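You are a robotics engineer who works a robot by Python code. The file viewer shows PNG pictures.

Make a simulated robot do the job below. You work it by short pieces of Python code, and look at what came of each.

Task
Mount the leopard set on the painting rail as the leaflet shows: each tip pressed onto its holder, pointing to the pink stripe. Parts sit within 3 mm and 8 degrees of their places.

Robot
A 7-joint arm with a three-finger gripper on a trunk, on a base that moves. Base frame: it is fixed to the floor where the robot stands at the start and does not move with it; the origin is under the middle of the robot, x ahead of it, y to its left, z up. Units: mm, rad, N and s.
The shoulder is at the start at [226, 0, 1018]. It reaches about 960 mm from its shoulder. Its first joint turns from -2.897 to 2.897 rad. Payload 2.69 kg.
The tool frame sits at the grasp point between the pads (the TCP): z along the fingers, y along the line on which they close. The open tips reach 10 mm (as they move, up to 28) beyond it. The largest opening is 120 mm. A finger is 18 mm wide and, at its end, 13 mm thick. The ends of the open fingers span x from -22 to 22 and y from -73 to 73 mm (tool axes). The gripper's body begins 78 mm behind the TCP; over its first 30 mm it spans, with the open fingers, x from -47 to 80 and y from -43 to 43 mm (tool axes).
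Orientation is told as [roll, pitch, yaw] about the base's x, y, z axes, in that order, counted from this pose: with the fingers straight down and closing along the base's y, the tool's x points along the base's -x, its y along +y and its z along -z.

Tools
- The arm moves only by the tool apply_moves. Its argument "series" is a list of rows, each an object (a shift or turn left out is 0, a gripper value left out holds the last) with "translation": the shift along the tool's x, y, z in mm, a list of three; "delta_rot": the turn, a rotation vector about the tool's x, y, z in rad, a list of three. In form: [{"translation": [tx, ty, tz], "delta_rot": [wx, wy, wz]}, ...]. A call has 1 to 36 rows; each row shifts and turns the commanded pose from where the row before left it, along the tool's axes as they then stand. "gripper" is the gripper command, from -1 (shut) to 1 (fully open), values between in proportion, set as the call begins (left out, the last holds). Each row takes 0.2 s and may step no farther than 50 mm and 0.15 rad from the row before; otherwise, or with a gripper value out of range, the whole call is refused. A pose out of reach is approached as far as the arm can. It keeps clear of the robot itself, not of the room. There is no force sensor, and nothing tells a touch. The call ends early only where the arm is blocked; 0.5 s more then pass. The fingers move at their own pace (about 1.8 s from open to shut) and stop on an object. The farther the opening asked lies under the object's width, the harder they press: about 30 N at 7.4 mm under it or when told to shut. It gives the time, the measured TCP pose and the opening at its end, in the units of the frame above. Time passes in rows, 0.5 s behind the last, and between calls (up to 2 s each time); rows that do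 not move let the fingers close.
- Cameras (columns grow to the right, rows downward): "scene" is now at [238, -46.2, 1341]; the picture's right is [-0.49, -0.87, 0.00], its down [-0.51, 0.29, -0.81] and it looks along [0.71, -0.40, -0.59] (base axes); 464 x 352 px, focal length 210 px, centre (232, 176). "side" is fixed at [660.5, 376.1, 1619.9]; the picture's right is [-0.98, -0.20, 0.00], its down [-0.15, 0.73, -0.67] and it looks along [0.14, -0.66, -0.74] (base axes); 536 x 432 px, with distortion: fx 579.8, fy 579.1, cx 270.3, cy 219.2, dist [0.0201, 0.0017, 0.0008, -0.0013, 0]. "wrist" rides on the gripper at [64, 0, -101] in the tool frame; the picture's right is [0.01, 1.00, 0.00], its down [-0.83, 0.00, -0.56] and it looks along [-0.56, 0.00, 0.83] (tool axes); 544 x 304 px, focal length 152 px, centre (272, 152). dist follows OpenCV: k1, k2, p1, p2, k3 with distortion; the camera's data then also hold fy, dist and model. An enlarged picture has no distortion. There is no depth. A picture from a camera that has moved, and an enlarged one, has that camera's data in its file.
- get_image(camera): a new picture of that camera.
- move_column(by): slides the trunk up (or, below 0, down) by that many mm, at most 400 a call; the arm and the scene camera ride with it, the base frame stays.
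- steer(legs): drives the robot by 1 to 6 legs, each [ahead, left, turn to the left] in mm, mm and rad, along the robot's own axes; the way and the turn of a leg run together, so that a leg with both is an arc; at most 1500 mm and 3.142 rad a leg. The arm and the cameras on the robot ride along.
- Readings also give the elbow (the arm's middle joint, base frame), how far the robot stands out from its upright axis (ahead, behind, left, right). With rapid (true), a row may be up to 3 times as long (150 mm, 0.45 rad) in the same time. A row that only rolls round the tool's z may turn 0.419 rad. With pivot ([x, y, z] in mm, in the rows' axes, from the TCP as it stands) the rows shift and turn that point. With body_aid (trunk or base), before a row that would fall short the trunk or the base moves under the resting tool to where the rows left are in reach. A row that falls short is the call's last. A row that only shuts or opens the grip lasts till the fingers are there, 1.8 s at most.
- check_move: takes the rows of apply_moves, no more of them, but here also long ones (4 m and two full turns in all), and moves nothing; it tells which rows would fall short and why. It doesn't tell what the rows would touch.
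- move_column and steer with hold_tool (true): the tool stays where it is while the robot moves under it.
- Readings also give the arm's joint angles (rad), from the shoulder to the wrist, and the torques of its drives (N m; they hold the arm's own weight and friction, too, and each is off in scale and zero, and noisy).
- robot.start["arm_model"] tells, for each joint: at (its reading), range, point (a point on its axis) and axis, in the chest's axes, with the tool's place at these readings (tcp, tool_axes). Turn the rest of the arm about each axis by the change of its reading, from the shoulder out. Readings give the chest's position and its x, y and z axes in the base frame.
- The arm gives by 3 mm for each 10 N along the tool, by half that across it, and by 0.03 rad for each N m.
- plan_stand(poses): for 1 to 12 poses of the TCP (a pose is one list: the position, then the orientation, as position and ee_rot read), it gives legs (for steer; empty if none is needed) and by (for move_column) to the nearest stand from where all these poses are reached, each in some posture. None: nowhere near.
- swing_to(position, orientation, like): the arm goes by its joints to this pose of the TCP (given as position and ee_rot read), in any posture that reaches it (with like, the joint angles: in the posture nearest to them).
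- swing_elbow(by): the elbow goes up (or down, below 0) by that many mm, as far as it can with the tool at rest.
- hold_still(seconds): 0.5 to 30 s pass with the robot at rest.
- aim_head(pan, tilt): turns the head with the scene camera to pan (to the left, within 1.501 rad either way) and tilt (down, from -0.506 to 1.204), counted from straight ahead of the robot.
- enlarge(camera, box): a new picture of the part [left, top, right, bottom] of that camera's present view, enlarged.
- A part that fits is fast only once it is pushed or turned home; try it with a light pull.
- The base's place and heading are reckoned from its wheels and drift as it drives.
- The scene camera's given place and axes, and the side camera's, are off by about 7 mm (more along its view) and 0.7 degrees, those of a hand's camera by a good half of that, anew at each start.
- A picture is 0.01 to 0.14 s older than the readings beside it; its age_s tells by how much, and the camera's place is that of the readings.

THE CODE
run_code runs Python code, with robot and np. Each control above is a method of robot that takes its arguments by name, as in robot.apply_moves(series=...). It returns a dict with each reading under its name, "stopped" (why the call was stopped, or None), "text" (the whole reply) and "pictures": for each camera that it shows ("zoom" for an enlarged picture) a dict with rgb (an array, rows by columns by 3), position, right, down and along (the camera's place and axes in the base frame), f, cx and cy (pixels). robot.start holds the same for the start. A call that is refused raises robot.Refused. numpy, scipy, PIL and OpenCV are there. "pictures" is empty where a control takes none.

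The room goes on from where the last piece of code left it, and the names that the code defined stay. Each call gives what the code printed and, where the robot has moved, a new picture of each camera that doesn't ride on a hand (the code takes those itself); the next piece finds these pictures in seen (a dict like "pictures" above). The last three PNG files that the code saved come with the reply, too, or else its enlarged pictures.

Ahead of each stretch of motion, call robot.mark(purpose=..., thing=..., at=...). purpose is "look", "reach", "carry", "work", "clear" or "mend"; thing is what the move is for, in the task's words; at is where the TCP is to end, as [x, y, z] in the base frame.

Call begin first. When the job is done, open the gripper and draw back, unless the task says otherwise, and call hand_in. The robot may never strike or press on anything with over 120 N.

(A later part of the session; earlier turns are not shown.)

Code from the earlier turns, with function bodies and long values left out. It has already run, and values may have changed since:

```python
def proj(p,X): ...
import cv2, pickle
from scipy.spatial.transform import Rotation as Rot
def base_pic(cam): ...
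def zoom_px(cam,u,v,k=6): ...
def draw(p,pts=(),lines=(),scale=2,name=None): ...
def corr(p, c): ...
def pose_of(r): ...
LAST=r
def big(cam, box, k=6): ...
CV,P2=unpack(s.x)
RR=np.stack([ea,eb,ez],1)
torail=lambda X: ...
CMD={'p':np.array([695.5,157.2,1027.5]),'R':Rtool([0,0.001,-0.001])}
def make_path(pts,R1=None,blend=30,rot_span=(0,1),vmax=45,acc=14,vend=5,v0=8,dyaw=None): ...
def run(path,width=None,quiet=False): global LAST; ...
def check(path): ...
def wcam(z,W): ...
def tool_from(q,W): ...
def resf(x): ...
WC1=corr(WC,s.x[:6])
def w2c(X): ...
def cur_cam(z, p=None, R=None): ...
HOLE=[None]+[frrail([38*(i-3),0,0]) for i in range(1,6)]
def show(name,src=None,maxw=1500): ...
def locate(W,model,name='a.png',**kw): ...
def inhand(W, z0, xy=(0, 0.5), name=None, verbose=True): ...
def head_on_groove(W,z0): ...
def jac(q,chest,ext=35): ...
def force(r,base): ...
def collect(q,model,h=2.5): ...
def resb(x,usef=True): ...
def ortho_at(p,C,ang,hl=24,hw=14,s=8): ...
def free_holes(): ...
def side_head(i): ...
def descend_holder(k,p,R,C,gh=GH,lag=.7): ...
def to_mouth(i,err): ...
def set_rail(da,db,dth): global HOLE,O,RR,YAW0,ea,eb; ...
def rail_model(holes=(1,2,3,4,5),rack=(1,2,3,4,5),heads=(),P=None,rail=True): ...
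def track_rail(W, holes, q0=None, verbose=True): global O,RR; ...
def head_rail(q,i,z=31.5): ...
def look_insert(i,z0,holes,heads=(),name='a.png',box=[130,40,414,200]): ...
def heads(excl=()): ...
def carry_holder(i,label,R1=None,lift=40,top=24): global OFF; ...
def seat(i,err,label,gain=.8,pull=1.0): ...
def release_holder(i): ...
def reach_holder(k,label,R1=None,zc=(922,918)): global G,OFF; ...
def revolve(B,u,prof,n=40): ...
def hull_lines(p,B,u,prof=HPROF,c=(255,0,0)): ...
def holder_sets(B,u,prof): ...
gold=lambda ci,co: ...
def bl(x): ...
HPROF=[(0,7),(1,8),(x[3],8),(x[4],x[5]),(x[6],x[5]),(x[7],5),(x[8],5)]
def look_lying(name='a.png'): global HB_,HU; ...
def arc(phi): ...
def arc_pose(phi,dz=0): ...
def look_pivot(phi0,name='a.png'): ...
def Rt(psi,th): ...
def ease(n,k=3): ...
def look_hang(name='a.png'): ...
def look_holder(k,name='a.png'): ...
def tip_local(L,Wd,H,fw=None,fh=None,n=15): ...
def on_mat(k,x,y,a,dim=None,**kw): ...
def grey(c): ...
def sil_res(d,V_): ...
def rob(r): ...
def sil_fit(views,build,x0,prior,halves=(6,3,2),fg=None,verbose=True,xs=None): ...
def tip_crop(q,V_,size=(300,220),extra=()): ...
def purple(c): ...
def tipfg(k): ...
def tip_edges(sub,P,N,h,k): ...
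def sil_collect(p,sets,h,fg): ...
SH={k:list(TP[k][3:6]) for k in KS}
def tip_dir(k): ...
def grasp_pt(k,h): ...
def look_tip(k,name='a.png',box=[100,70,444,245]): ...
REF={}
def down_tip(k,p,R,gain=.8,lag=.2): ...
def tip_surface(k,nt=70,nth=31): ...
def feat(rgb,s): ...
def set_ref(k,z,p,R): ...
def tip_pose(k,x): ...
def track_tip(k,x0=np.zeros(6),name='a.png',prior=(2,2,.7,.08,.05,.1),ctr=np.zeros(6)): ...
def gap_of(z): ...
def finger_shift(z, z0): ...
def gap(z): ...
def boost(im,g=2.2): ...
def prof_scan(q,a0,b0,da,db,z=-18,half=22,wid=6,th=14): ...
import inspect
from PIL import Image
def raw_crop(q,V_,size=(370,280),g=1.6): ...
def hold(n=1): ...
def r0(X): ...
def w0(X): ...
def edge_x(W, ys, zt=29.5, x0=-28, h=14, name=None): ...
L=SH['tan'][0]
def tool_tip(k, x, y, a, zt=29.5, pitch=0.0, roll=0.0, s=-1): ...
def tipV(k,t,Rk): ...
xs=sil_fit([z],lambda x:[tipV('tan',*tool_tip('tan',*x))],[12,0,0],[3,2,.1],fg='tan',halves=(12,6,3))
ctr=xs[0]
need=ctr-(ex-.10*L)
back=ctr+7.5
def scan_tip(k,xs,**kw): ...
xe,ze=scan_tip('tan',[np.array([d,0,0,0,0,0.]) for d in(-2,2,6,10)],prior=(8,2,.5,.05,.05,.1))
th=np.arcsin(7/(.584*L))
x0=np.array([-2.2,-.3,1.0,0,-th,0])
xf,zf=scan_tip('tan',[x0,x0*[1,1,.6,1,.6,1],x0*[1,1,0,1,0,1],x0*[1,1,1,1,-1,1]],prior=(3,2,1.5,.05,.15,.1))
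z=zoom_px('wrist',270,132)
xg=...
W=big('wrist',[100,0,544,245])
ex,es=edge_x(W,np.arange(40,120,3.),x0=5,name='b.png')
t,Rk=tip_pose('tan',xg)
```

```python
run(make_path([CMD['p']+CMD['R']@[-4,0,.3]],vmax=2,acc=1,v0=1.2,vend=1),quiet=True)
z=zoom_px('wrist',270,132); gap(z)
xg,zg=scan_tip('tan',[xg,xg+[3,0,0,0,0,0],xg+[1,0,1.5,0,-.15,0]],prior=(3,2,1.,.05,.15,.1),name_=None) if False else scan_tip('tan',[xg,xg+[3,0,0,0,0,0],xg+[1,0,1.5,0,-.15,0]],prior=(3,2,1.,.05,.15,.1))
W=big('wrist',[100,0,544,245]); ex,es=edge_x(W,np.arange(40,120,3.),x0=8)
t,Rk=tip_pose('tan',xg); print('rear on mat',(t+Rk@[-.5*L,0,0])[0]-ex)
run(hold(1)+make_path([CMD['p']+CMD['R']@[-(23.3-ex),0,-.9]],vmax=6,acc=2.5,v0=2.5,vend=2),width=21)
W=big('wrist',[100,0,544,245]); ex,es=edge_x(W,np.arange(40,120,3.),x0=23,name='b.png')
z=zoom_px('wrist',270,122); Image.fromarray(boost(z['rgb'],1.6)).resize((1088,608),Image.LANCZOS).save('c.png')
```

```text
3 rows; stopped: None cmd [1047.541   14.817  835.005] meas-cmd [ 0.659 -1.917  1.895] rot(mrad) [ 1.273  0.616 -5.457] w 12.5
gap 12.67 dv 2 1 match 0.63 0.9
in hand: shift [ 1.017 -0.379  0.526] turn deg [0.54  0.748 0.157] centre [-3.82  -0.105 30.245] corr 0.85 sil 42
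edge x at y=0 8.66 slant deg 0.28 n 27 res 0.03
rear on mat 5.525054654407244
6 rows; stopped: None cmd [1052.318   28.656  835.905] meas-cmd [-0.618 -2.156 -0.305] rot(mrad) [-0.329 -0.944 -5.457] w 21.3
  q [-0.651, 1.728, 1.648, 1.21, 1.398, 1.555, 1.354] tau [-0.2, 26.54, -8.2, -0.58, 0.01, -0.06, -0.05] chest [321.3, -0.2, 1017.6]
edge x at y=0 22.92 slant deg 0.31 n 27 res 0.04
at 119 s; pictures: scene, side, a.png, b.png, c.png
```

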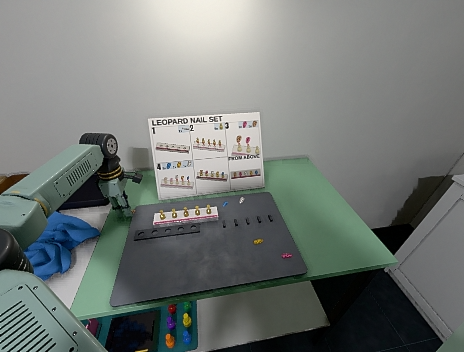

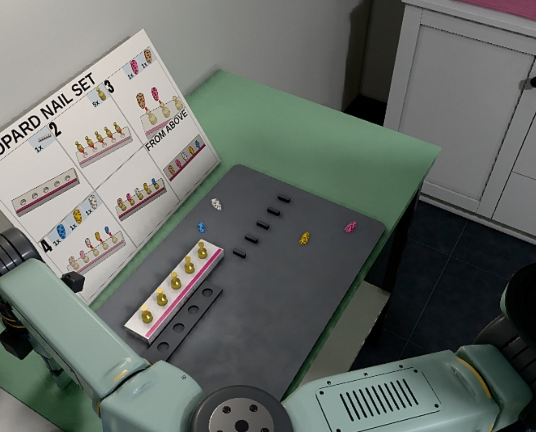

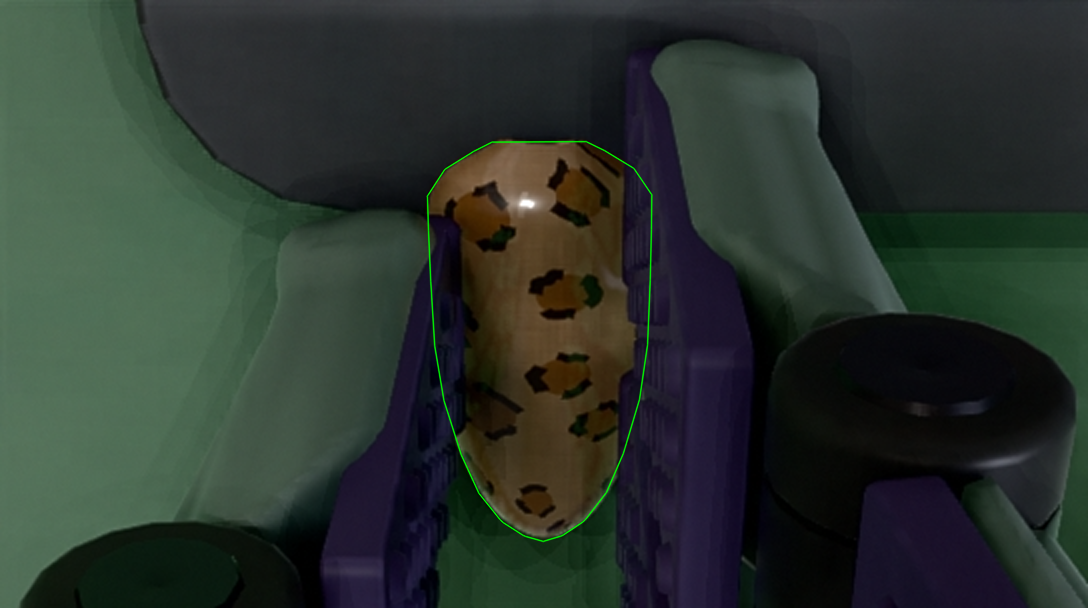

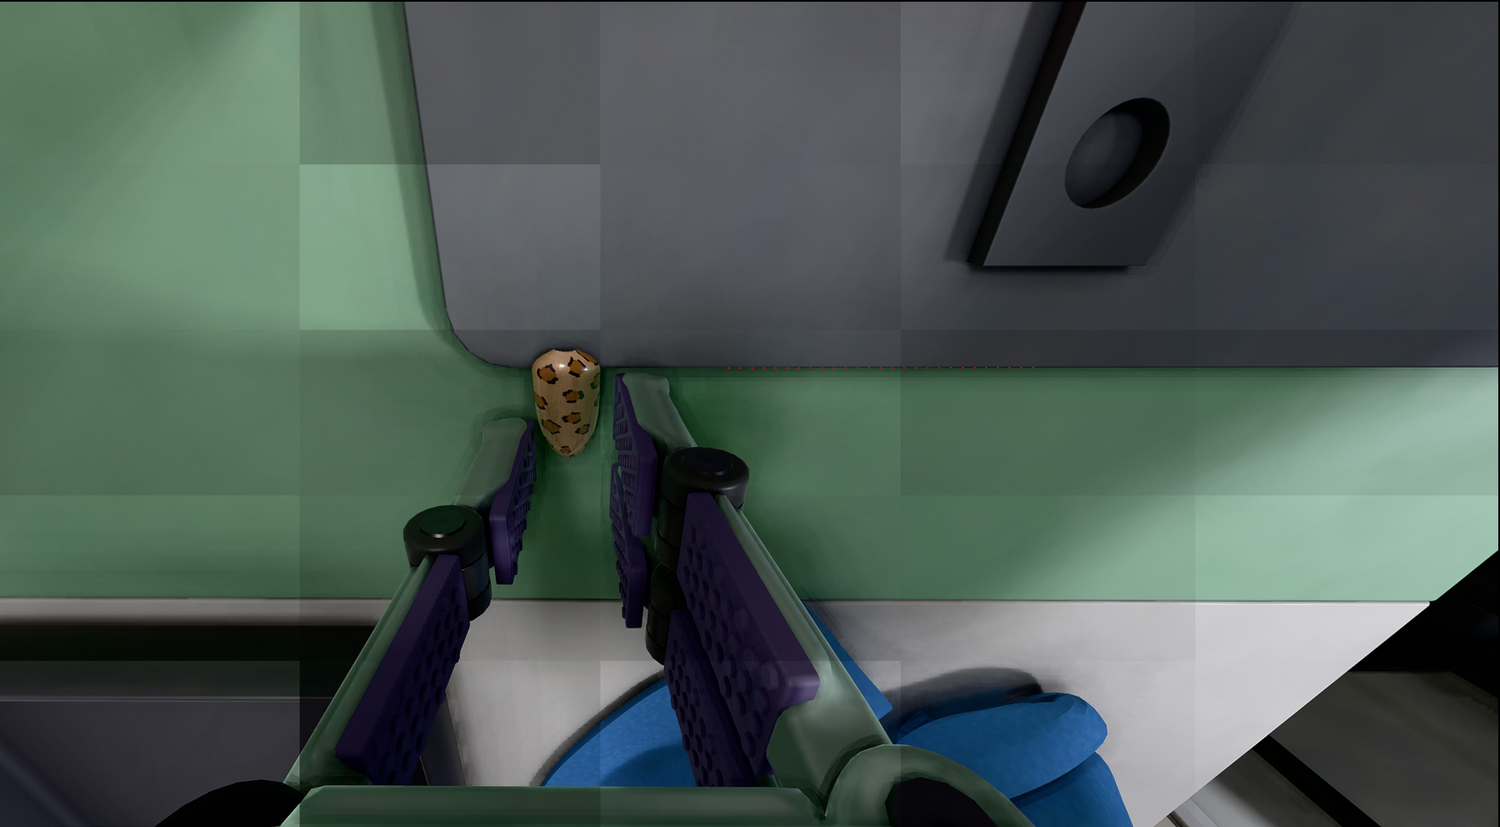

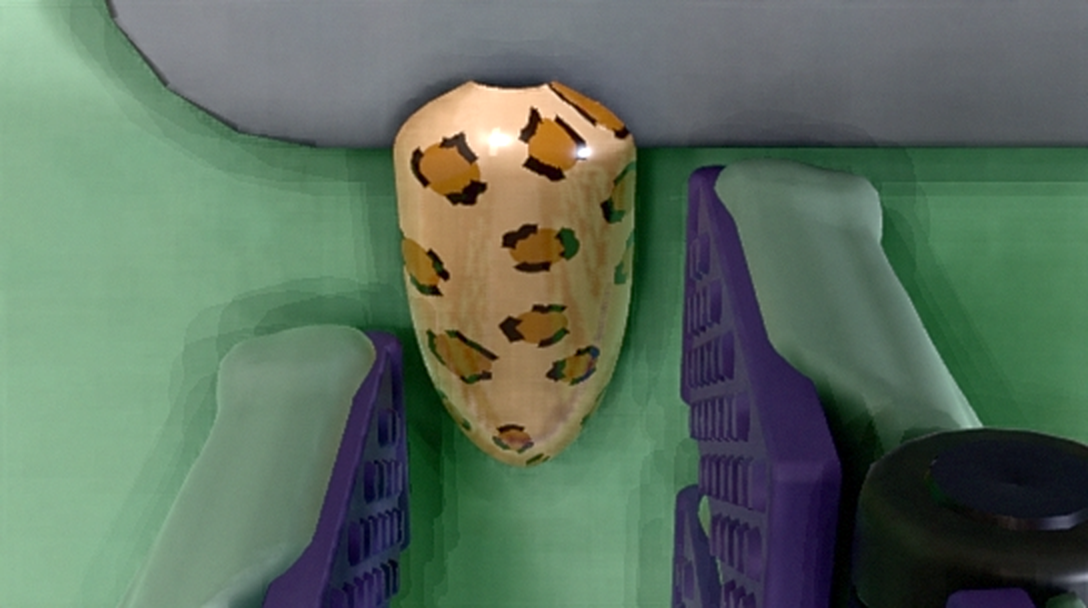

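```python
_grey=grey
def grey(c):
    c=np.asarray(c,float); return _grey(c)|((c[...,1]>c[...,0]*1.08)&(c[...,1]>c[...,2]*1.05))
def bridge(k,ex,d,y,a,zt=29.5,drop=7.,s=-1):
    # nose on the table, bottom resting on the mat's edge, d mm of the rear beyond it
    L=SH[k][0]; th=np.arcsin(drop/(L-d)); t,Rk=tool_tip(k,0,0,a,zt,pitch=th,s=s)
    return np.array([ex,y,zt])+Rk@[L/2-d,0,0],Rk
z=wcam(zoom_px('wrist',270,122),WC1)
xs=sil_fit([z],lambda x:[tipV('tan',*bridge('tan',ex,x[0],x[1],x[2],drop=x[3]))],[5.5,-2,0,7],[2,2,.1,2],fg='tan',halves=(10,5,3))
t,Rk=bridge('tan',ex,*xs[:3],drop=xs[3]); V_=tipV('tan',t,Rk); uv=proj(z,V_); h=cv2.convexHull(uv.astype(np.float32),returnPoints=False)[:,0]
draw(z,lines=[(uv[np.r_[h,h[0]]],(255,0,0))],name='a.png')
for tt in (0,.12,.3,.5,.55,1): print(tt,t+Rk@[(tt-.5)*L,0,0])
```

```text
sil n [191] med [0.86] x [ 5.182 -1.969 -0.007  8.138] sd [0.029 0.04  0.003 0.068]
0 [27.917 -2.005 28.132]
0.12 [23.749 -1.975 29.273]
0.3 [17.496 -1.931 30.984]
0.5 [10.549 -1.881 32.885]
0.55 [ 8.812 -1.869 33.361]
1 [-6.82  -1.758 37.638]
at 119 s; pictures: a.png
```

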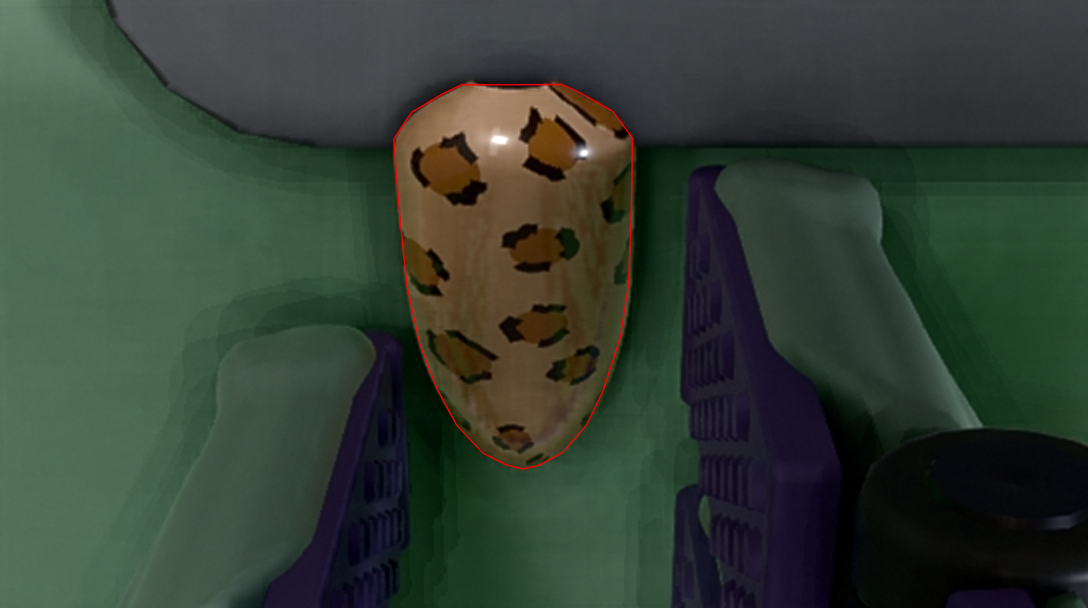

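```python
robot.mark(purpose='reach',thing='tan tip',at=[float(v) for v in CMD['p']+[0,0,-8.6]])
tau0=np.array(LAST['joint torques']); pb=pose_of(LAST)[0]
run(make_path([CMD['p']+CMD['R']@[-.2,-1,2],CMD['p']+CMD['R']@[-.2,-1.2,8.6]],vmax=3,acc=1.2,v0=1.5,vend=1,blend=2),width=24.2)
print('F',force(LAST,tau0),'dz',pose_of(LAST)[0]-pb)
W=big('wrist',[100,0,544,245]); ex,es=edge_x(W,np.arange(40,120,3.),x0=23,zt=21.5)
z=wcam(zoom_px('wrist',270,122),WC1)
xs2=sil_fit([z],lambda x:[tipV('tan',*bridge('tan',x[3],xs[0],x[0],x[1],zt=x[2],drop=8.1))],[-.5,0,21.5,ex],[2,.1,2,2],fg='tan',halves=(12,5,3))
t,Rk=bridge('tan',xs2[3],xs[0],xs2[0],xs2[1],zt=xs2[2],drop=8.1); V_=tipV('tan',t,Rk); uv=proj(z,V_); h=cv2.convexHull(uv.astype(np.float32),returnPoints=False)[:,0]
draw(z,lines=[(uv[np.r_[h,h[0]]],(255,0,0))],name='a.png')
for tt in (0,.12,.3,.5,.55,1): print(tt,t+Rk@[(tt-.5)*L,0,0])
```

```text
5 rows; stopped: None cmd [1053.517   28.454  827.305] meas-cmd [-0.717 -1.954  0.595] rot(mrad) [-0.329 -0.944 -5.457] w 24.4
  q [-0.646, 1.716, 1.656, 1.197, 1.405, 1.546, 1.361] tau [-0.44, 25.52, -7.63, -1.03, 0.08, 0.02, 0.02] chest [321.2, -0.3, 1017.7]
F [-0.001  0.435 -1.569] dz [ 1.1  0.  -7.7]
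edge x at y=0 24.24 slant deg 0.33 n 27 res 0.05
sil n [203] med [0.45] x [ 0.191 -0.009 19.807 24.7  ] sd [0.028 0.003 0.177 0.058]
0 [29.701  0.147 18.445]
0.12 [25.531  0.184 19.581]
0.3 [19.276  0.239 21.284]
0.5 [12.326  0.3   23.176]
0.55 [10.588  0.315 23.649]
1 [-5.049  0.453 27.907]
at 120 s; pictures: scene, side, a.png
```

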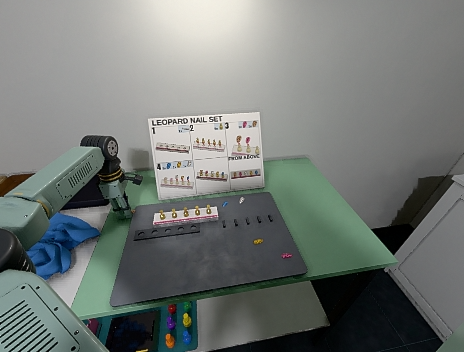

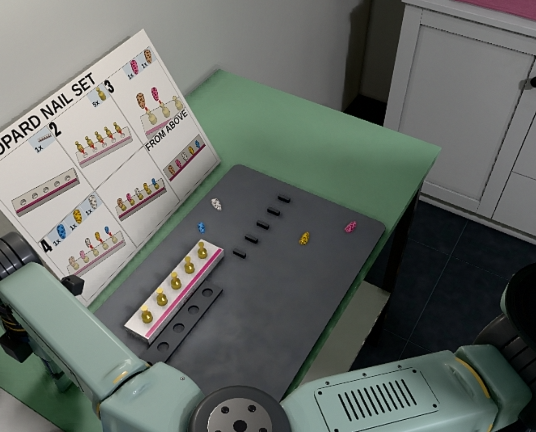

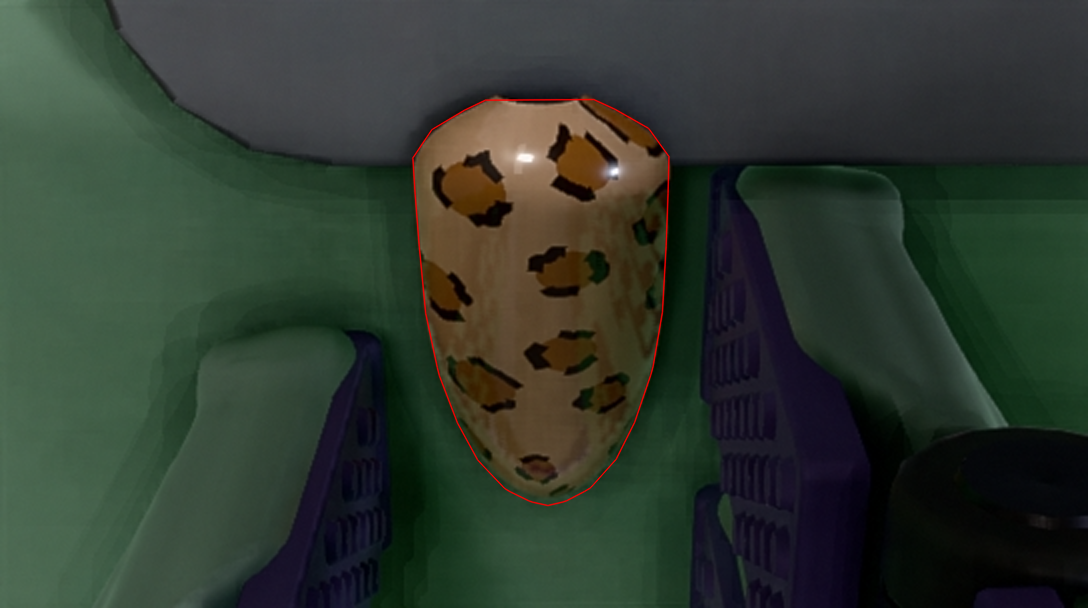

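```python
run(make_path([CMD['p']+CMD['R']@[1.5,.1,.4]],vmax=2,acc=1,v0=1,vend=1),quiet=True)
run(hold(1),width=14.3)
z=zoom_px('wrist',270,132); gap(z)
W=big('wrist',[100,0,544,245]); ex,es=edge_x(W,np.arange(40,120,3.),x0=23,zt=21.5)
z=wcam(zoom_px('wrist',270,122),WC1); Image.fromarray(boost(z['rgb'],1.6)).resize((1088,608),Image.LANCZOS).save('c.png'); zp0=z
```

```text
2 rows; stopped: None cmd [1052.933   27.068  826.905] meas-cmd [-0.233 -0.668  0.995] rot(mrad) [-0.945  0.328 -4.457] w 24.4
1 rows; stopped: None cmd [1052.933   27.068  826.905] meas-cmd [-0.833 -1.668  1.695] rot(mrad) [ 0.33   0.944 -8.457] w 16.8
  q [-0.646, 1.716, 1.656, 1.204, 1.405, 1.545, 1.356] tau [0.22, 25.31, -7.85, -0.79, -0.06, -0.07, -0.01] chest [321.2, -0.3, 1017.6]
gap 16.5 dv -1 0 match 0.67 0.77
edge x at y=0 22.87 slant deg 0.27 n 27 res 0.05
at 121 s; pictures: scene, side, c.png
```

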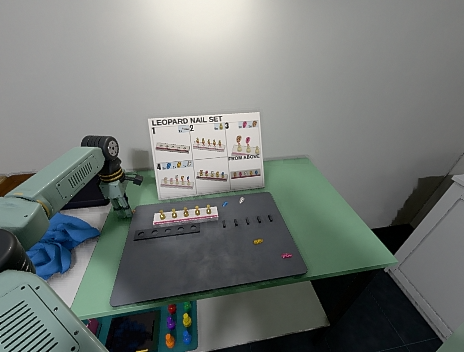

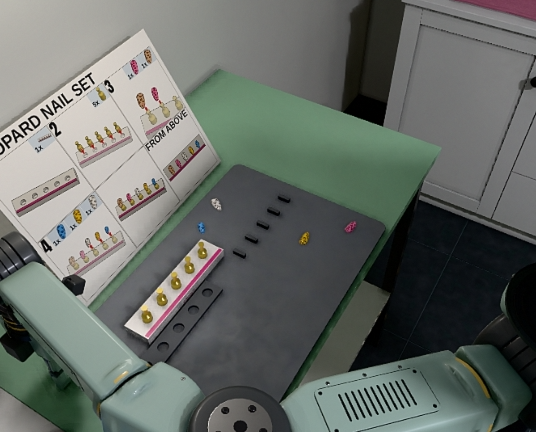

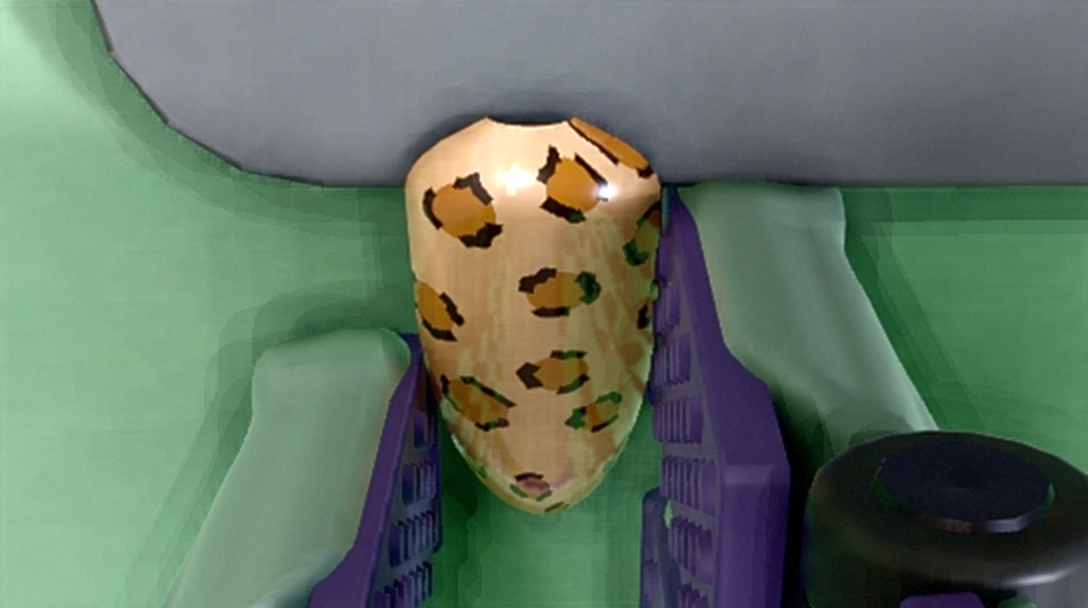

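```python
xs3=sil_fit([zp0],lambda x:[tipV('tan',*bridge('tan',ex,x[2],x[0],x[1],zt=21.5,drop=x[3]))],[0,0,5.2,8],[2,.1,1,.5],fg='tan',halves=(8,5,3))
t,Rk=bridge('tan',ex,xs3[2],xs3[0],xs3[1],zt=21.5,drop=xs3[3]); print(t,np.degrees(np.arcsin(Rk[2,0])))
ZU=122
src=inspect.getsource(track_tip).replace("zoom_px('wrist',270,132)","zoom_px('wrist',270,ZU)"); exec(src)
REF['tan']=dict(z=zp0,t=t,R=Rk)
AZN=np.radians(160.5)
def R_target(k=None):
    n=-RR[:,1]; zz=np.array([0,0,1.]); return np.stack([n,np.cross(zz,n),zz],1)
HEADZ=31.2
HOLE_OF=dict(tan=1,pink=2,white=3,yellow=4,blue=5)
def place_pose(k,x,h=0.,head=None):
    t,Rk=tip_pose(k,x); Rw=R_target()@Rk.T
    C=(HOLE[HOLE_OF[k]]+[0,0,HEADZ] if head is None else head)+[0,0,h]
    return C-Rw@t,Rw
pw,Rw=place_pose('tan',np.zeros(6)); print(pw,Rw)
robot.mark(purpose='carry',thing='tan tip',at=[float(v) for v in w2c(pw)])
run(make_path([CMD['p']+CMD['R']@[-1.5,0,-20]],vmax=10,acc=3,v0=2,vend=6))
xh,zh=track_tip('tan',np.zeros(6),name='a.png',prior=(1,1,1,.05,.05,.05)); gap(zoom_px('wrist',270,132))
```

```text
sil n [146] med [0.48] x [-0.666 -0.026  5.061  8.117] sd [0.031 0.002 0.03  0.062]
[10.384 -0.337 24.895] 15.202624979132299
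[950.228 -83.601 878.987] [[ 0.901 -0.356 -0.247]
 [-0.346 -0.934  0.087]
 [-0.262  0.007 -0.965]]
4 rows; stopped: None cmd [1053.423   28.486  846.905] meas-cmd [ 0.677 -3.286  0.695] rot(mrad) [ 0.328  0.945 -3.457] w 16.8
  q [-0.646, 1.74, 1.639, 1.194, 1.388, 1.569, 1.363] tau [0.0, 26.58, -7.91, -1.08, -0.04, 0.18, 0.02] chest [321.3, -0.3, 1017.6]
in hand: shift [ 0.07   0.052 -0.245] turn deg [ 0.048 -0.11  -0.   ] centre [10.454 -0.285 24.65 ] corr 0.92 sil 136
gap 16.33 dv -1 -1 match 0.46 0.81
at 122 s; pictures: scene, side, a.png
```

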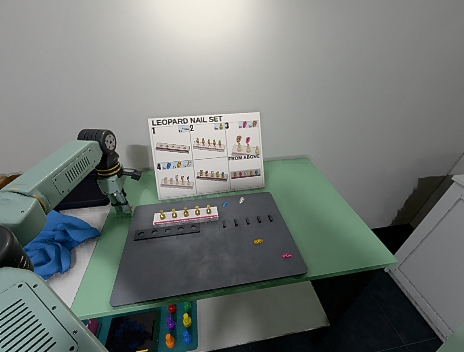

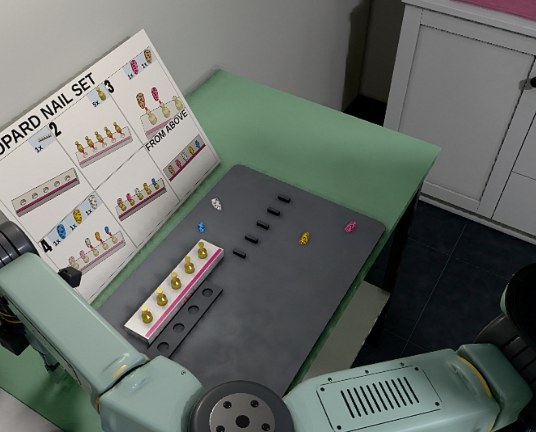

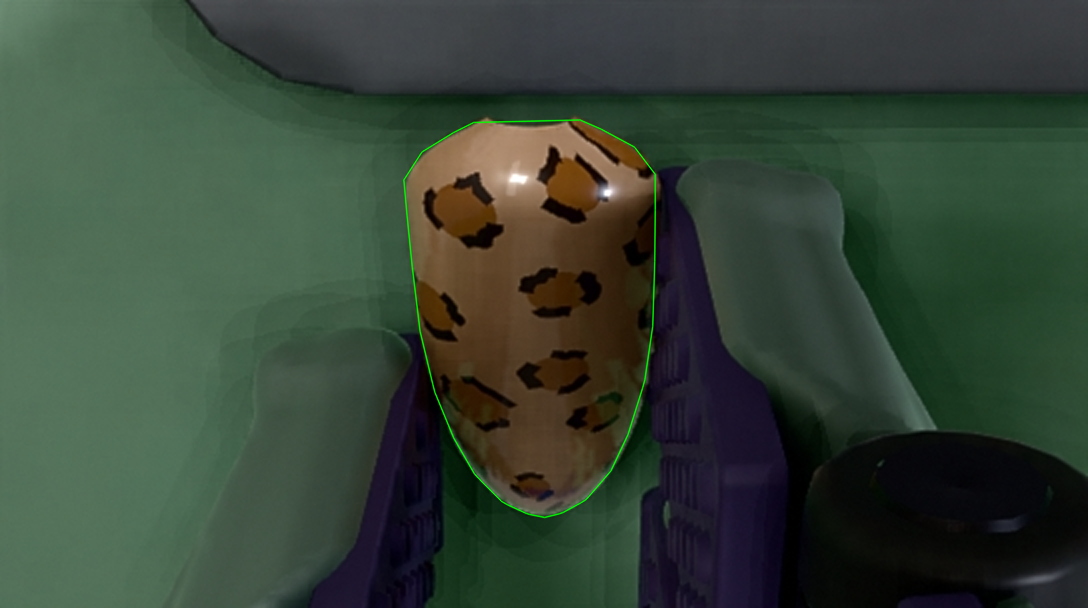

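```python
OFF=np.array([4.3,-8,-3.2])
pw,Rw=place_pose('tan',xh,12); tg=w2c(pw)
via=CMD['p']*.75+tg*.25; via[2]=tg[2]+6
via2=CMD['p']*.15+tg*.85; via2[2]=tg[2]+6
path=make_path([via,via2,tg],Rw,blend=[40,15],vmax=30,acc=8,v0=8,vend=4,rot_span=(0,.92))
print(check(path))
run(path)
W=big('wrist',[60,20,484,250]); Q,p,R=locate(W,rail_model(holes=(),heads=[HOLE[i]+[0,0,HEADZ] for i in (2,3)]),name='b.png')
xh,zh=track_tip('tan',xh,name='a.png',prior=(1,1,1,.05,.05,.05))
t,Rk=tip_pose('tan',xh); print('tip centre in rail frame',torail(p+R@t)-[-76,0,HEADZ],'rot err deg',np.degrees(RR.T@Rot.from_matrix(R@Rk@R_target().T).as_rotvec()))
```

```text
every row is in reach
15 rows; stopped: None cmd [945.782 -75.47  893.961] meas-cmd [-0.482 -1.93  -0.561] rot(mrad) [ 2.043  5.306 -3.33 ] w 16.8
  q [-0.531, 1.915, 1.719, 1.381, 1.082, 1.738, -0.45] tau [-0.4, 23.65, -8.24, -2.67, -0.28, 0.52, 0.06] chest [321.3, -0.2, 1017.6]
pnp n 492 inl 396 med 0.51 c [-1.734 -3.019  0.161] [  3.035  -3.313 -11.099] sd [0.089 0.085 0.078] [0.318 0.617 0.245]
tool world [948.993 -85.328 890.752] minus cmd [ 3.211 -9.858 -3.209] rot mrad [  3.035  -3.313 -11.099] | minus meas [ 3.693 -7.928 -2.648]
in hand: shift [ 0.067  0.055 -0.17 ] turn deg [-0.073 -0.122 -0.051] centre [10.451 -0.281 24.725] corr 0.8 sil 90
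tip centre in rail frame [ 2.054 -0.375 11.927] rot err deg [ 0.106  0.124 -0.556]
at 125 s; pictures: scene, side, b.png, a.png
```

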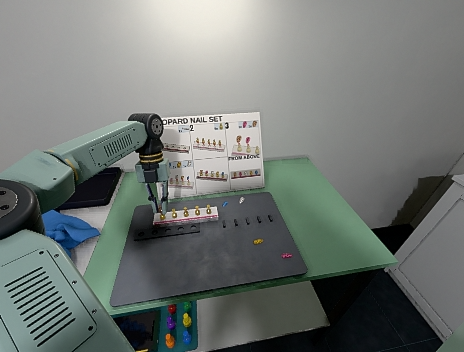

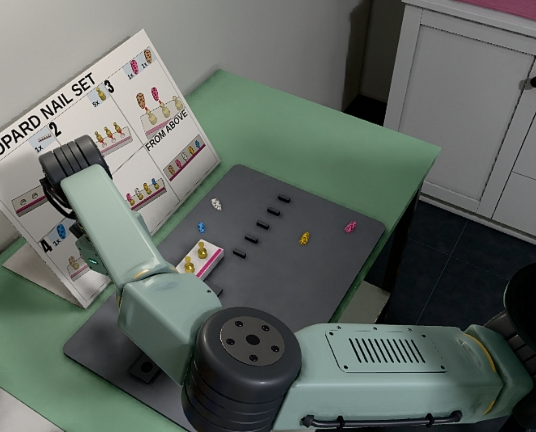

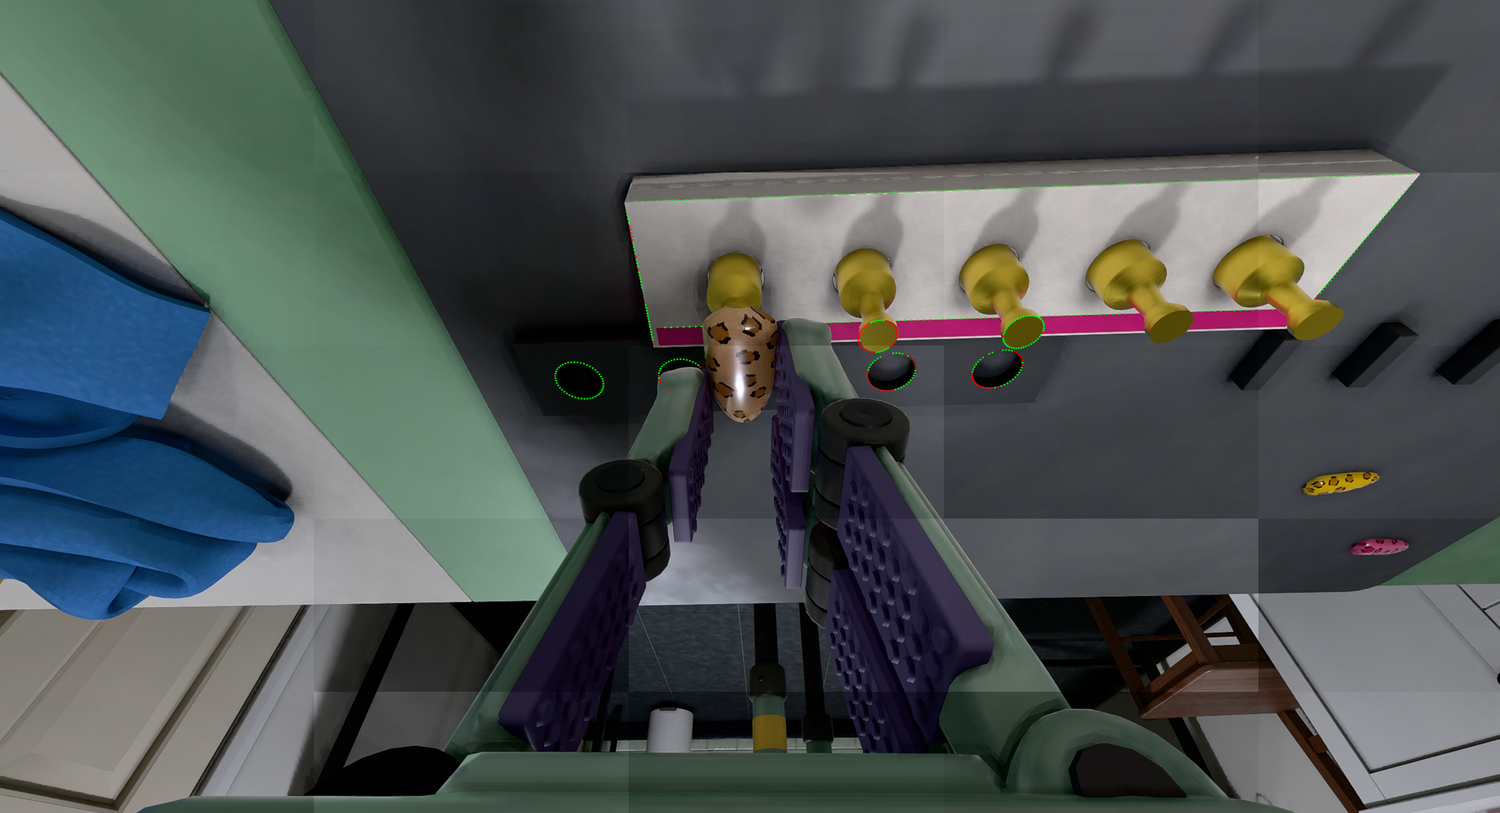

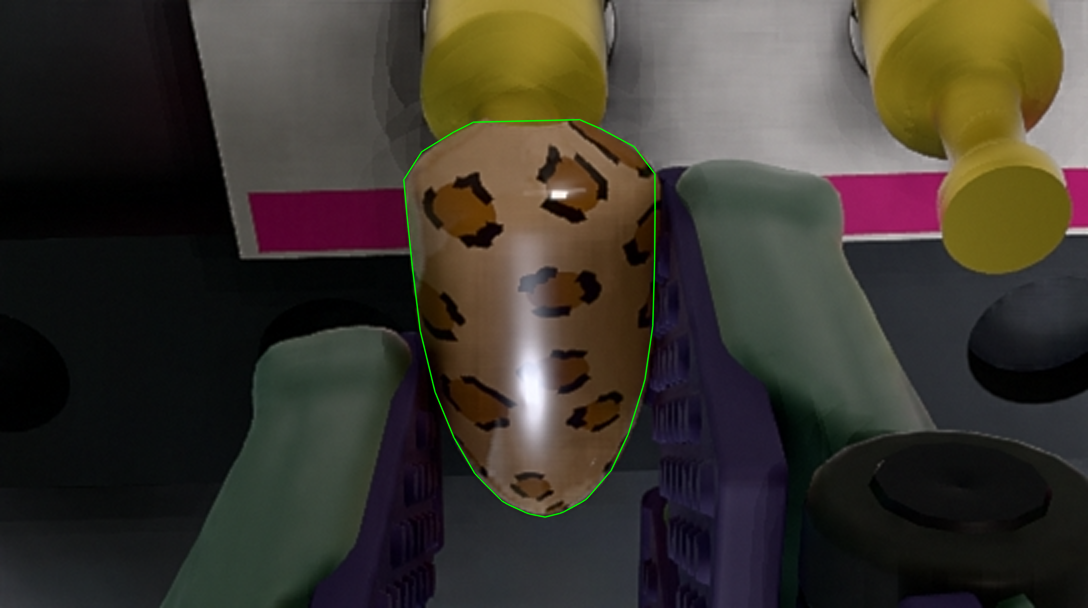

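```python
Q2,p2,R2=locate(W,rail_model(holes=(),rack=(),heads=()),name=None)
for i in (2,3,4,5): print(i,head_rail(Q2,i,HEADZ))
print('tip centre',torail(p2+R2@t)-[-76,0,HEADZ],'rot err deg',np.degrees(RR.T@Rot.from_matrix(R2@Rk@R_target().T).as_rotvec()))
q=cur_cam(zoom_px('wrist',270,110),p2,R2)
rings=revolve(HOLE[1]+[0,0,HEADZ-HPROF[-1][0]],[0,0,1],HPROF)
draw(q,lines=[(proj(q,np.r_[c,c[:1]]),(0,255,0)) for c in rings[2:]],name='a.png')
print(CV.keys(), CV['sc1'])
bp=corr(base_pic('scene'),CV['sc1']); u=proj(bp,p2+R2@t); zs=corr(zoom_px('scene',*u),CV['sc1'])
V_=tipV('tan',p2+R2@t,R2@Rk); uv=proj(zs,V_); h=cv2.convexHull(uv.astype(np.float32),returnPoints=False)[:,0]
draw(zs,lines=[(uv[np.r_[h,h[0]]],(0,255,0))]+[(proj(zs,np.r_[c,c[:1]]),(0,255,255)) for c in (rings[2],rings[-1])],scale=3,name='c.png')
```

```text
pnp n 234 inl 234 med 0.19 c [-1.67  -1.943 -0.679] [-1.606 -1.235 -8.537] sd [0.233 0.312 0.304] [1.155 1.831 0.725]
tool world [948.799 -84.839 889.927] minus cmd [ 3.016 -9.369 -4.034] rot mrad [-1.606 -1.235 -8.537] | minus meas [ 3.499 -7.439 -3.473]
2 (array([ 0.042,  0.304, 31.2  ]), np.float64(4.948), 0.014)
3 (array([-0.571,  0.204, 31.2  ]), np.float64(4.92), 0.009)
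4 (array([-0.682,  0.459, 31.2  ]), np.float64(4.915), 0.027)
5 (array([-0.944, -0.022, 31.2  ]), np.float64(4.959), 0.034)
tip centre [ 1.783 -0.733 11.1  ] rot err deg [ 0.082 -0.167 -0.409]
dict_keys(['sc0', 'side', 'sc1', 'w1']) [-2.679  3.283  5.256 -0.007  0.013  0.007]
at 125 s; pictures: a.png, c.png
```

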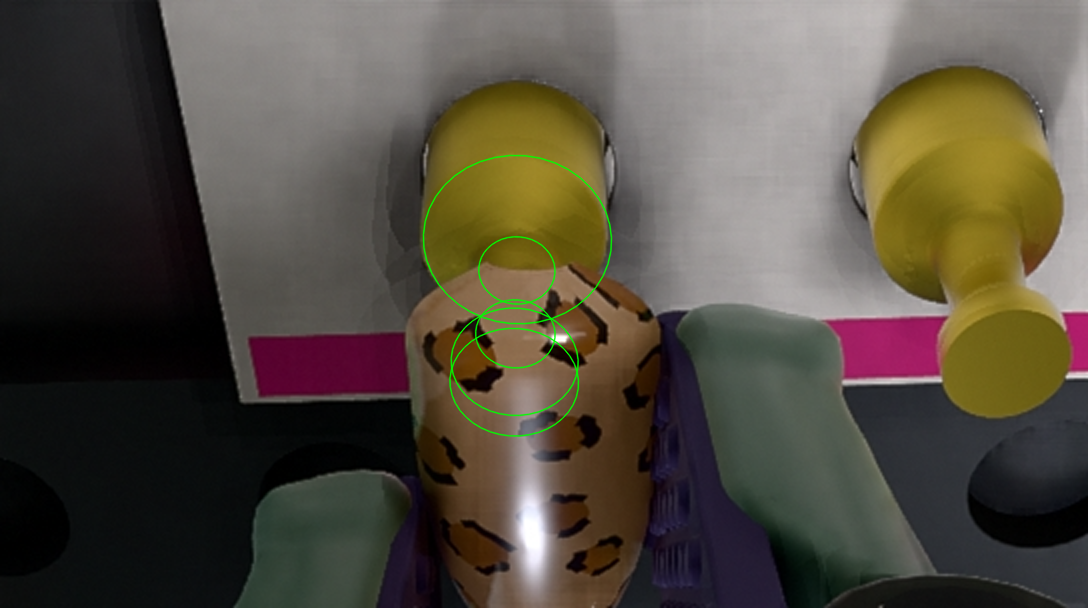

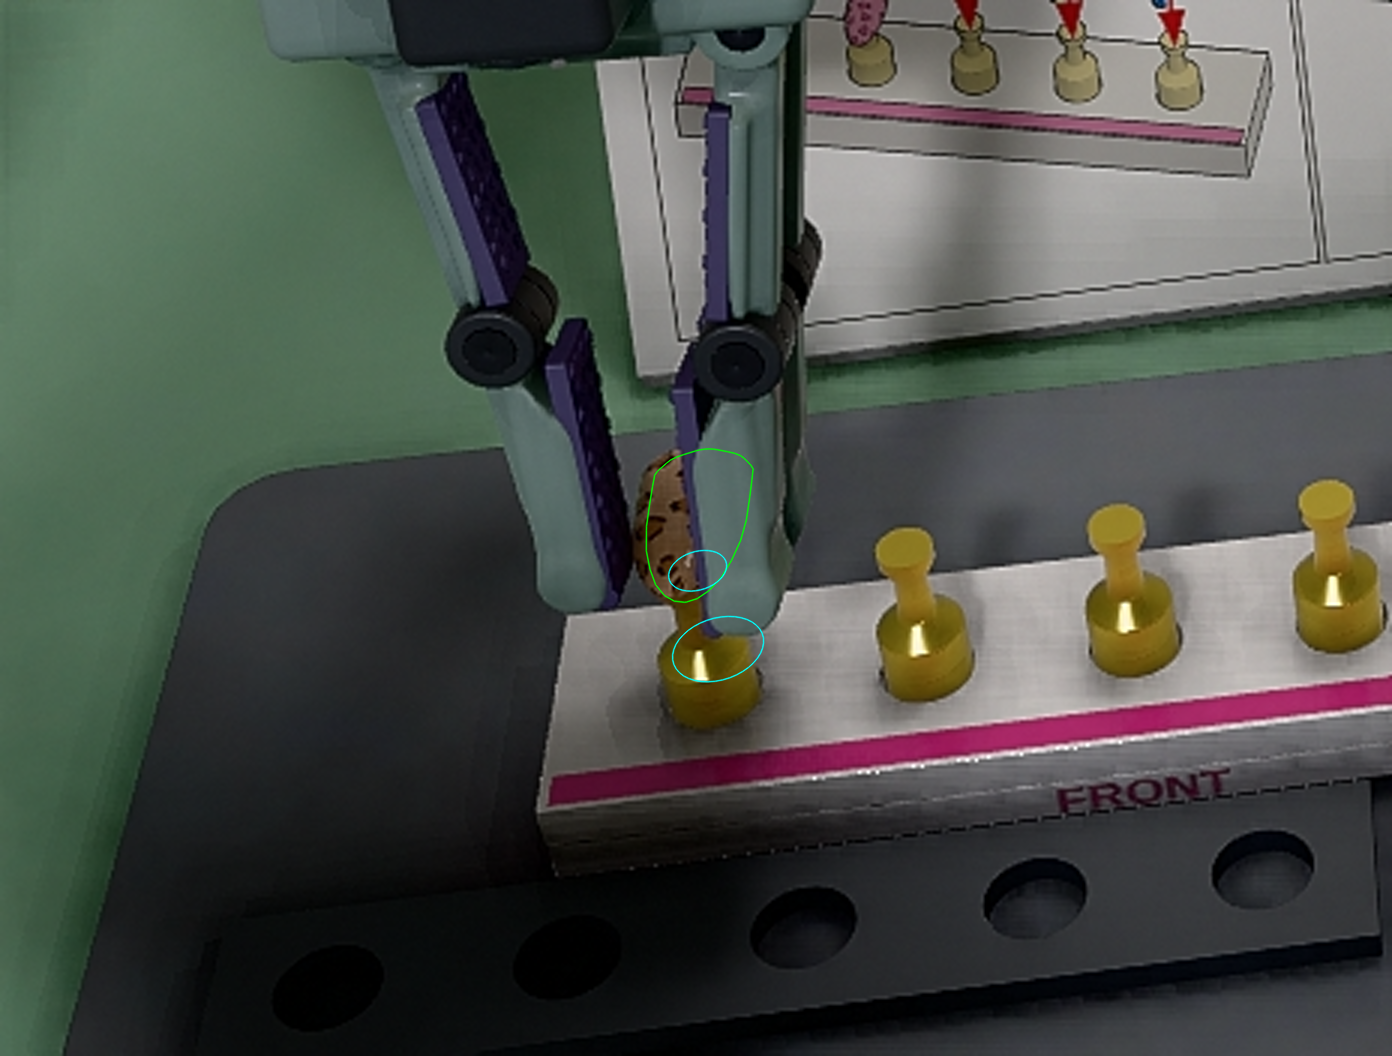

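```python
def look_place(k,xh,vis,name='a.png',prior=(1,1,1,.05,.08,.05),box=[60,20,484,200]):
    W=big('wrist',box); Q,p,R=locate(W,rail_model(holes=(),rack=(),heads=[HOLE[i]+[0,0,HEADZ] for i in vis]),name=None)
    xh,zh=track_tip(k,xh,name=name,prior=prior,ctr=xh); t,Rk=tip_pose(k,xh); i=HOLE_OF[k]
    e=torail(p+R@t)-[38*(i-3),0,HEADZ]; re=RR.T@Rot.from_matrix(R@Rk@R_target().T).as_rotvec()
    print('>> tip minus seat (a,b,z)',e.round(2),'rot err deg',np.degrees(re).round(2)); return xh,e,re,Q,p,R,W
e=np.array([2.05,-.55,11.5])
tg=CMD['p']-RR@(e-[0,0,1.0])
run(make_path([CMD['p']-RR@[e[0],e[1],5],tg],Rot.from_rotvec([0,0,.008]).as_matrix()@CMD['R'],blend=4,vmax=4,acc=1.5,v0=2.5,vend=1.2))
tauP=np.array(LAST['joint torques'])
xh,e,re,Q,p,R,W=look_place('tan',xh,())
```

```text
5 rows; stopped: None cmd [946.983 -73.72  883.461] meas-cmd [ 1.217 -1.78   0.839] rot(mrad) [-1.92   0.389 -4.81 ] w 16.8
  q [-0.536, 1.901, 1.726, 1.386, 1.094, 1.717, -0.452] tau [-0.36, 23.77, -7.9, -2.17, -0.18, 0.45, -0.01] chest [321.3, -0.3, 1017.6]
pnp n 228 inl 227 med 0.22 c [-0.701 -0.986 -0.135] [-8.971 -5.438 -7.651] sd [0.217 0.299 0.326] [1.105 1.922 0.761]
tool world [951.274 -82.807 879.385] minus cmd [ 4.292 -9.087 -4.076] rot mrad [-8.971 -5.438 -7.651] | minus meas [ 3.074 -7.307 -4.915]
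in hand: shift [ 0.048  0.071 -0.159] turn deg [-0.164 -0.236 -0.027] centre [10.432 -0.266 24.737] corr 0.76 sil 91
>> tip minus seat (a,b,z) [-0.83  1.07  0.58] rot err deg [ 0.33 -0.58  0.1 ]
at 127 s; pictures: scene, side, a.png
```

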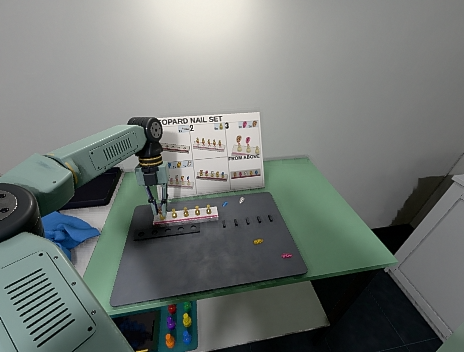

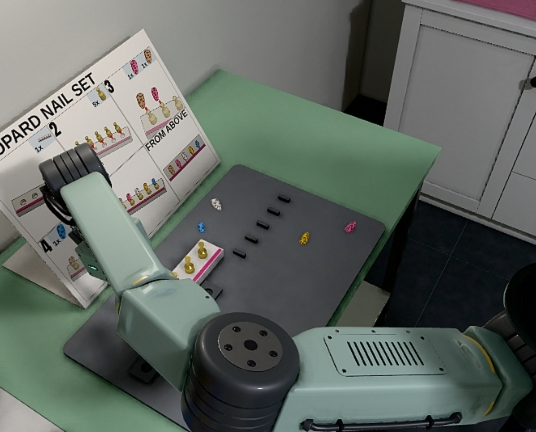

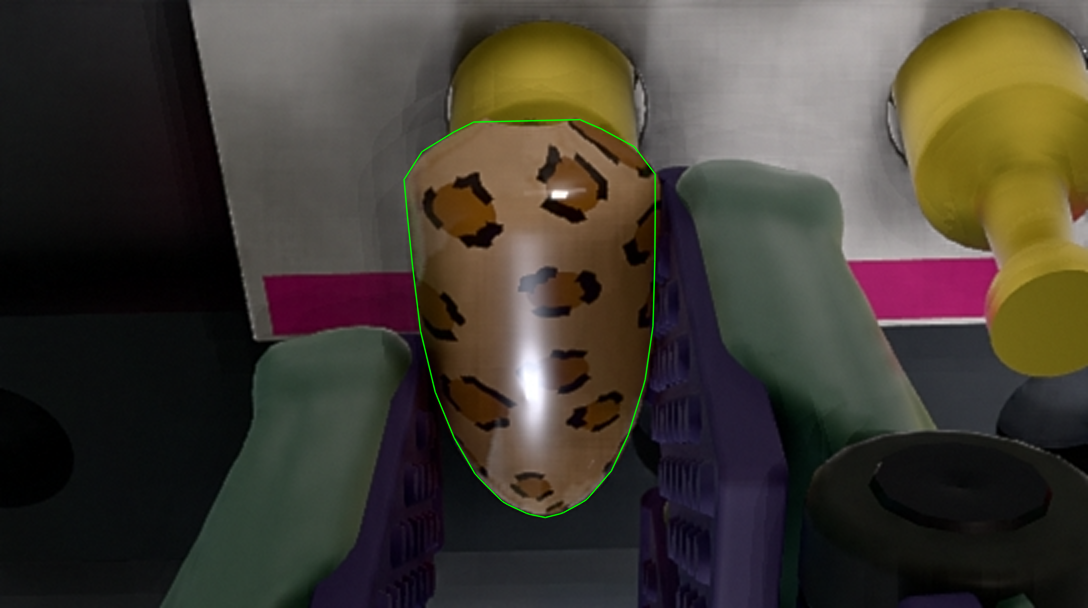

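```python
robot.mark(purpose='work',thing='tan tip',at=[float(v) for v in CMD['p']-RR@[-.5,.8,3.6]])
run(make_path([CMD['p']-RR@[-.5,.8,.4],CMD['p']-RR@[-.5,.8,3.6]],blend=.3,vmax=1.3,acc=.5,v0=.9,vend=.8))
print('F',force(LAST,tauP))
xh,e,re,Q,p,R,W=look_place('tan',xh,()); gap(zoom_px('wrist',270,132))
```

```text
4 rows; stopped: None cmd [946.062 -73.925 879.861] meas-cmd [ 1.838 -1.475  1.339] rot(mrad) [-2.625 -1.485 -2.812] w 16.8
  q [-0.538, 1.899, 1.728, 1.389, 1.096, 1.714, -0.456] tau [0.3, 22.52, -7.3, -2.34, -0.17, 0.22, 0.02] chest [321.1, -0.2, 1017.7]
F [ 0.236 -0.63  -2.357]
pnp n 230 inl 228 med 0.24 c [-0.612 -1.172  1.926] [-8.589 -6.434 -7.415] sd [0.213 0.299 0.32 ] [1.103 1.905 0.789]
tool world [950.517 -83.186 877.777] minus cmd [ 4.455 -9.261 -2.084] rot mrad [-8.589 -6.434 -7.415] | minus meas [ 2.617 -7.786 -3.423]
in hand: shift [ 0.026  0.066 -0.18 ] turn deg [-0.383 -1.04  -0.22 ] centre [10.41  -0.27  24.715] corr 0.76 sil 94
>> tip minus seat (a,b,z) [-0.24  0.49 -1.  ] rot err deg [-0.43 -0.68  0.35]
gap 16.99 dv -1 8 match 0.69 0.15
at 128 s; pictures: scene, side, a.png
```

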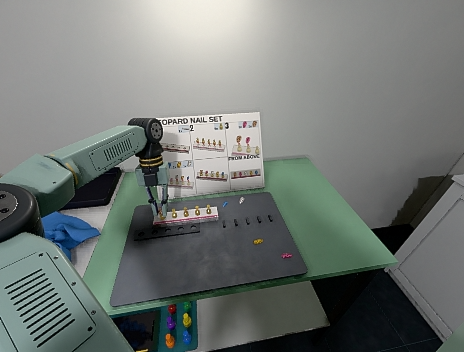

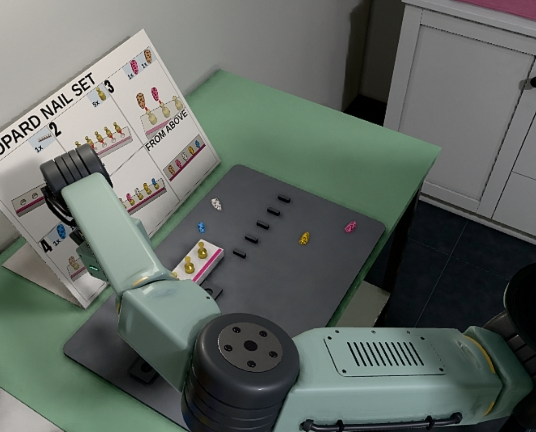

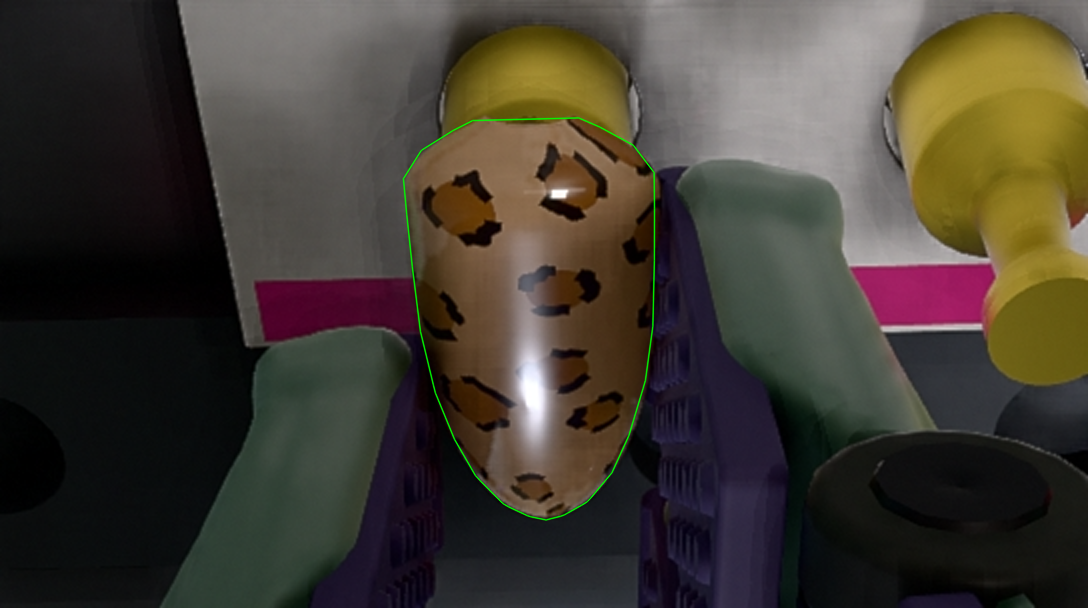

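```python
run(hold(1)+make_path([CMD['p']+[0,0,-3.3]],vmax=1.3,acc=.5,v0=.9,vend=.8)+[(CMD['p']+[0,0,-3.3],CMD['R'].copy())],width=11.0)
print('F',force(LAST,tauP))
xh,e,re,Q,p,R,W=look_place('tan',xh,()); zpress=zoom_px('wrist',270,110)
```

```text
6 rows; stopped: None cmd [946.062 -73.925 876.561] meas-cmd [ 1.038 -3.075  4.739] rot(mrad) [-1.876 -4.972 -4.33 ] w 16.3
  q [-0.538, 1.899, 1.728, 1.395, 1.098, 1.709, -0.459] tau [0.27, 18.28, -5.31, -0.73, -0.25, -0.33, 0.0] chest [321.4, 0.7, 1017.8]
F [ -0.812  -1.459 -10.938]
pnp n 228 inl 226 med 0.26 c [-1.409 -1.622  4.784] [-8.186 -8.193 -6.809] sd [0.215 0.306 0.321] [1.161 1.909 0.748]
tool world [949.844 -83.655 877.204] minus cmd [ 3.782 -9.73   0.642] rot mrad [-8.186 -8.193 -6.809] | minus meas [ 2.744 -6.655 -4.096]
in hand: shift [-0.096  0.139 -0.083] turn deg [-0.066 -1.054 -0.76 ] centre [10.288 -0.198 24.812] corr 0.74 sil 83
>> tip minus seat (a,b,z) [ 0.47 -0.09 -1.63] rot err deg [-0.35 -0.18  0.82]
at 129 s; pictures: scene, side, a.png
```

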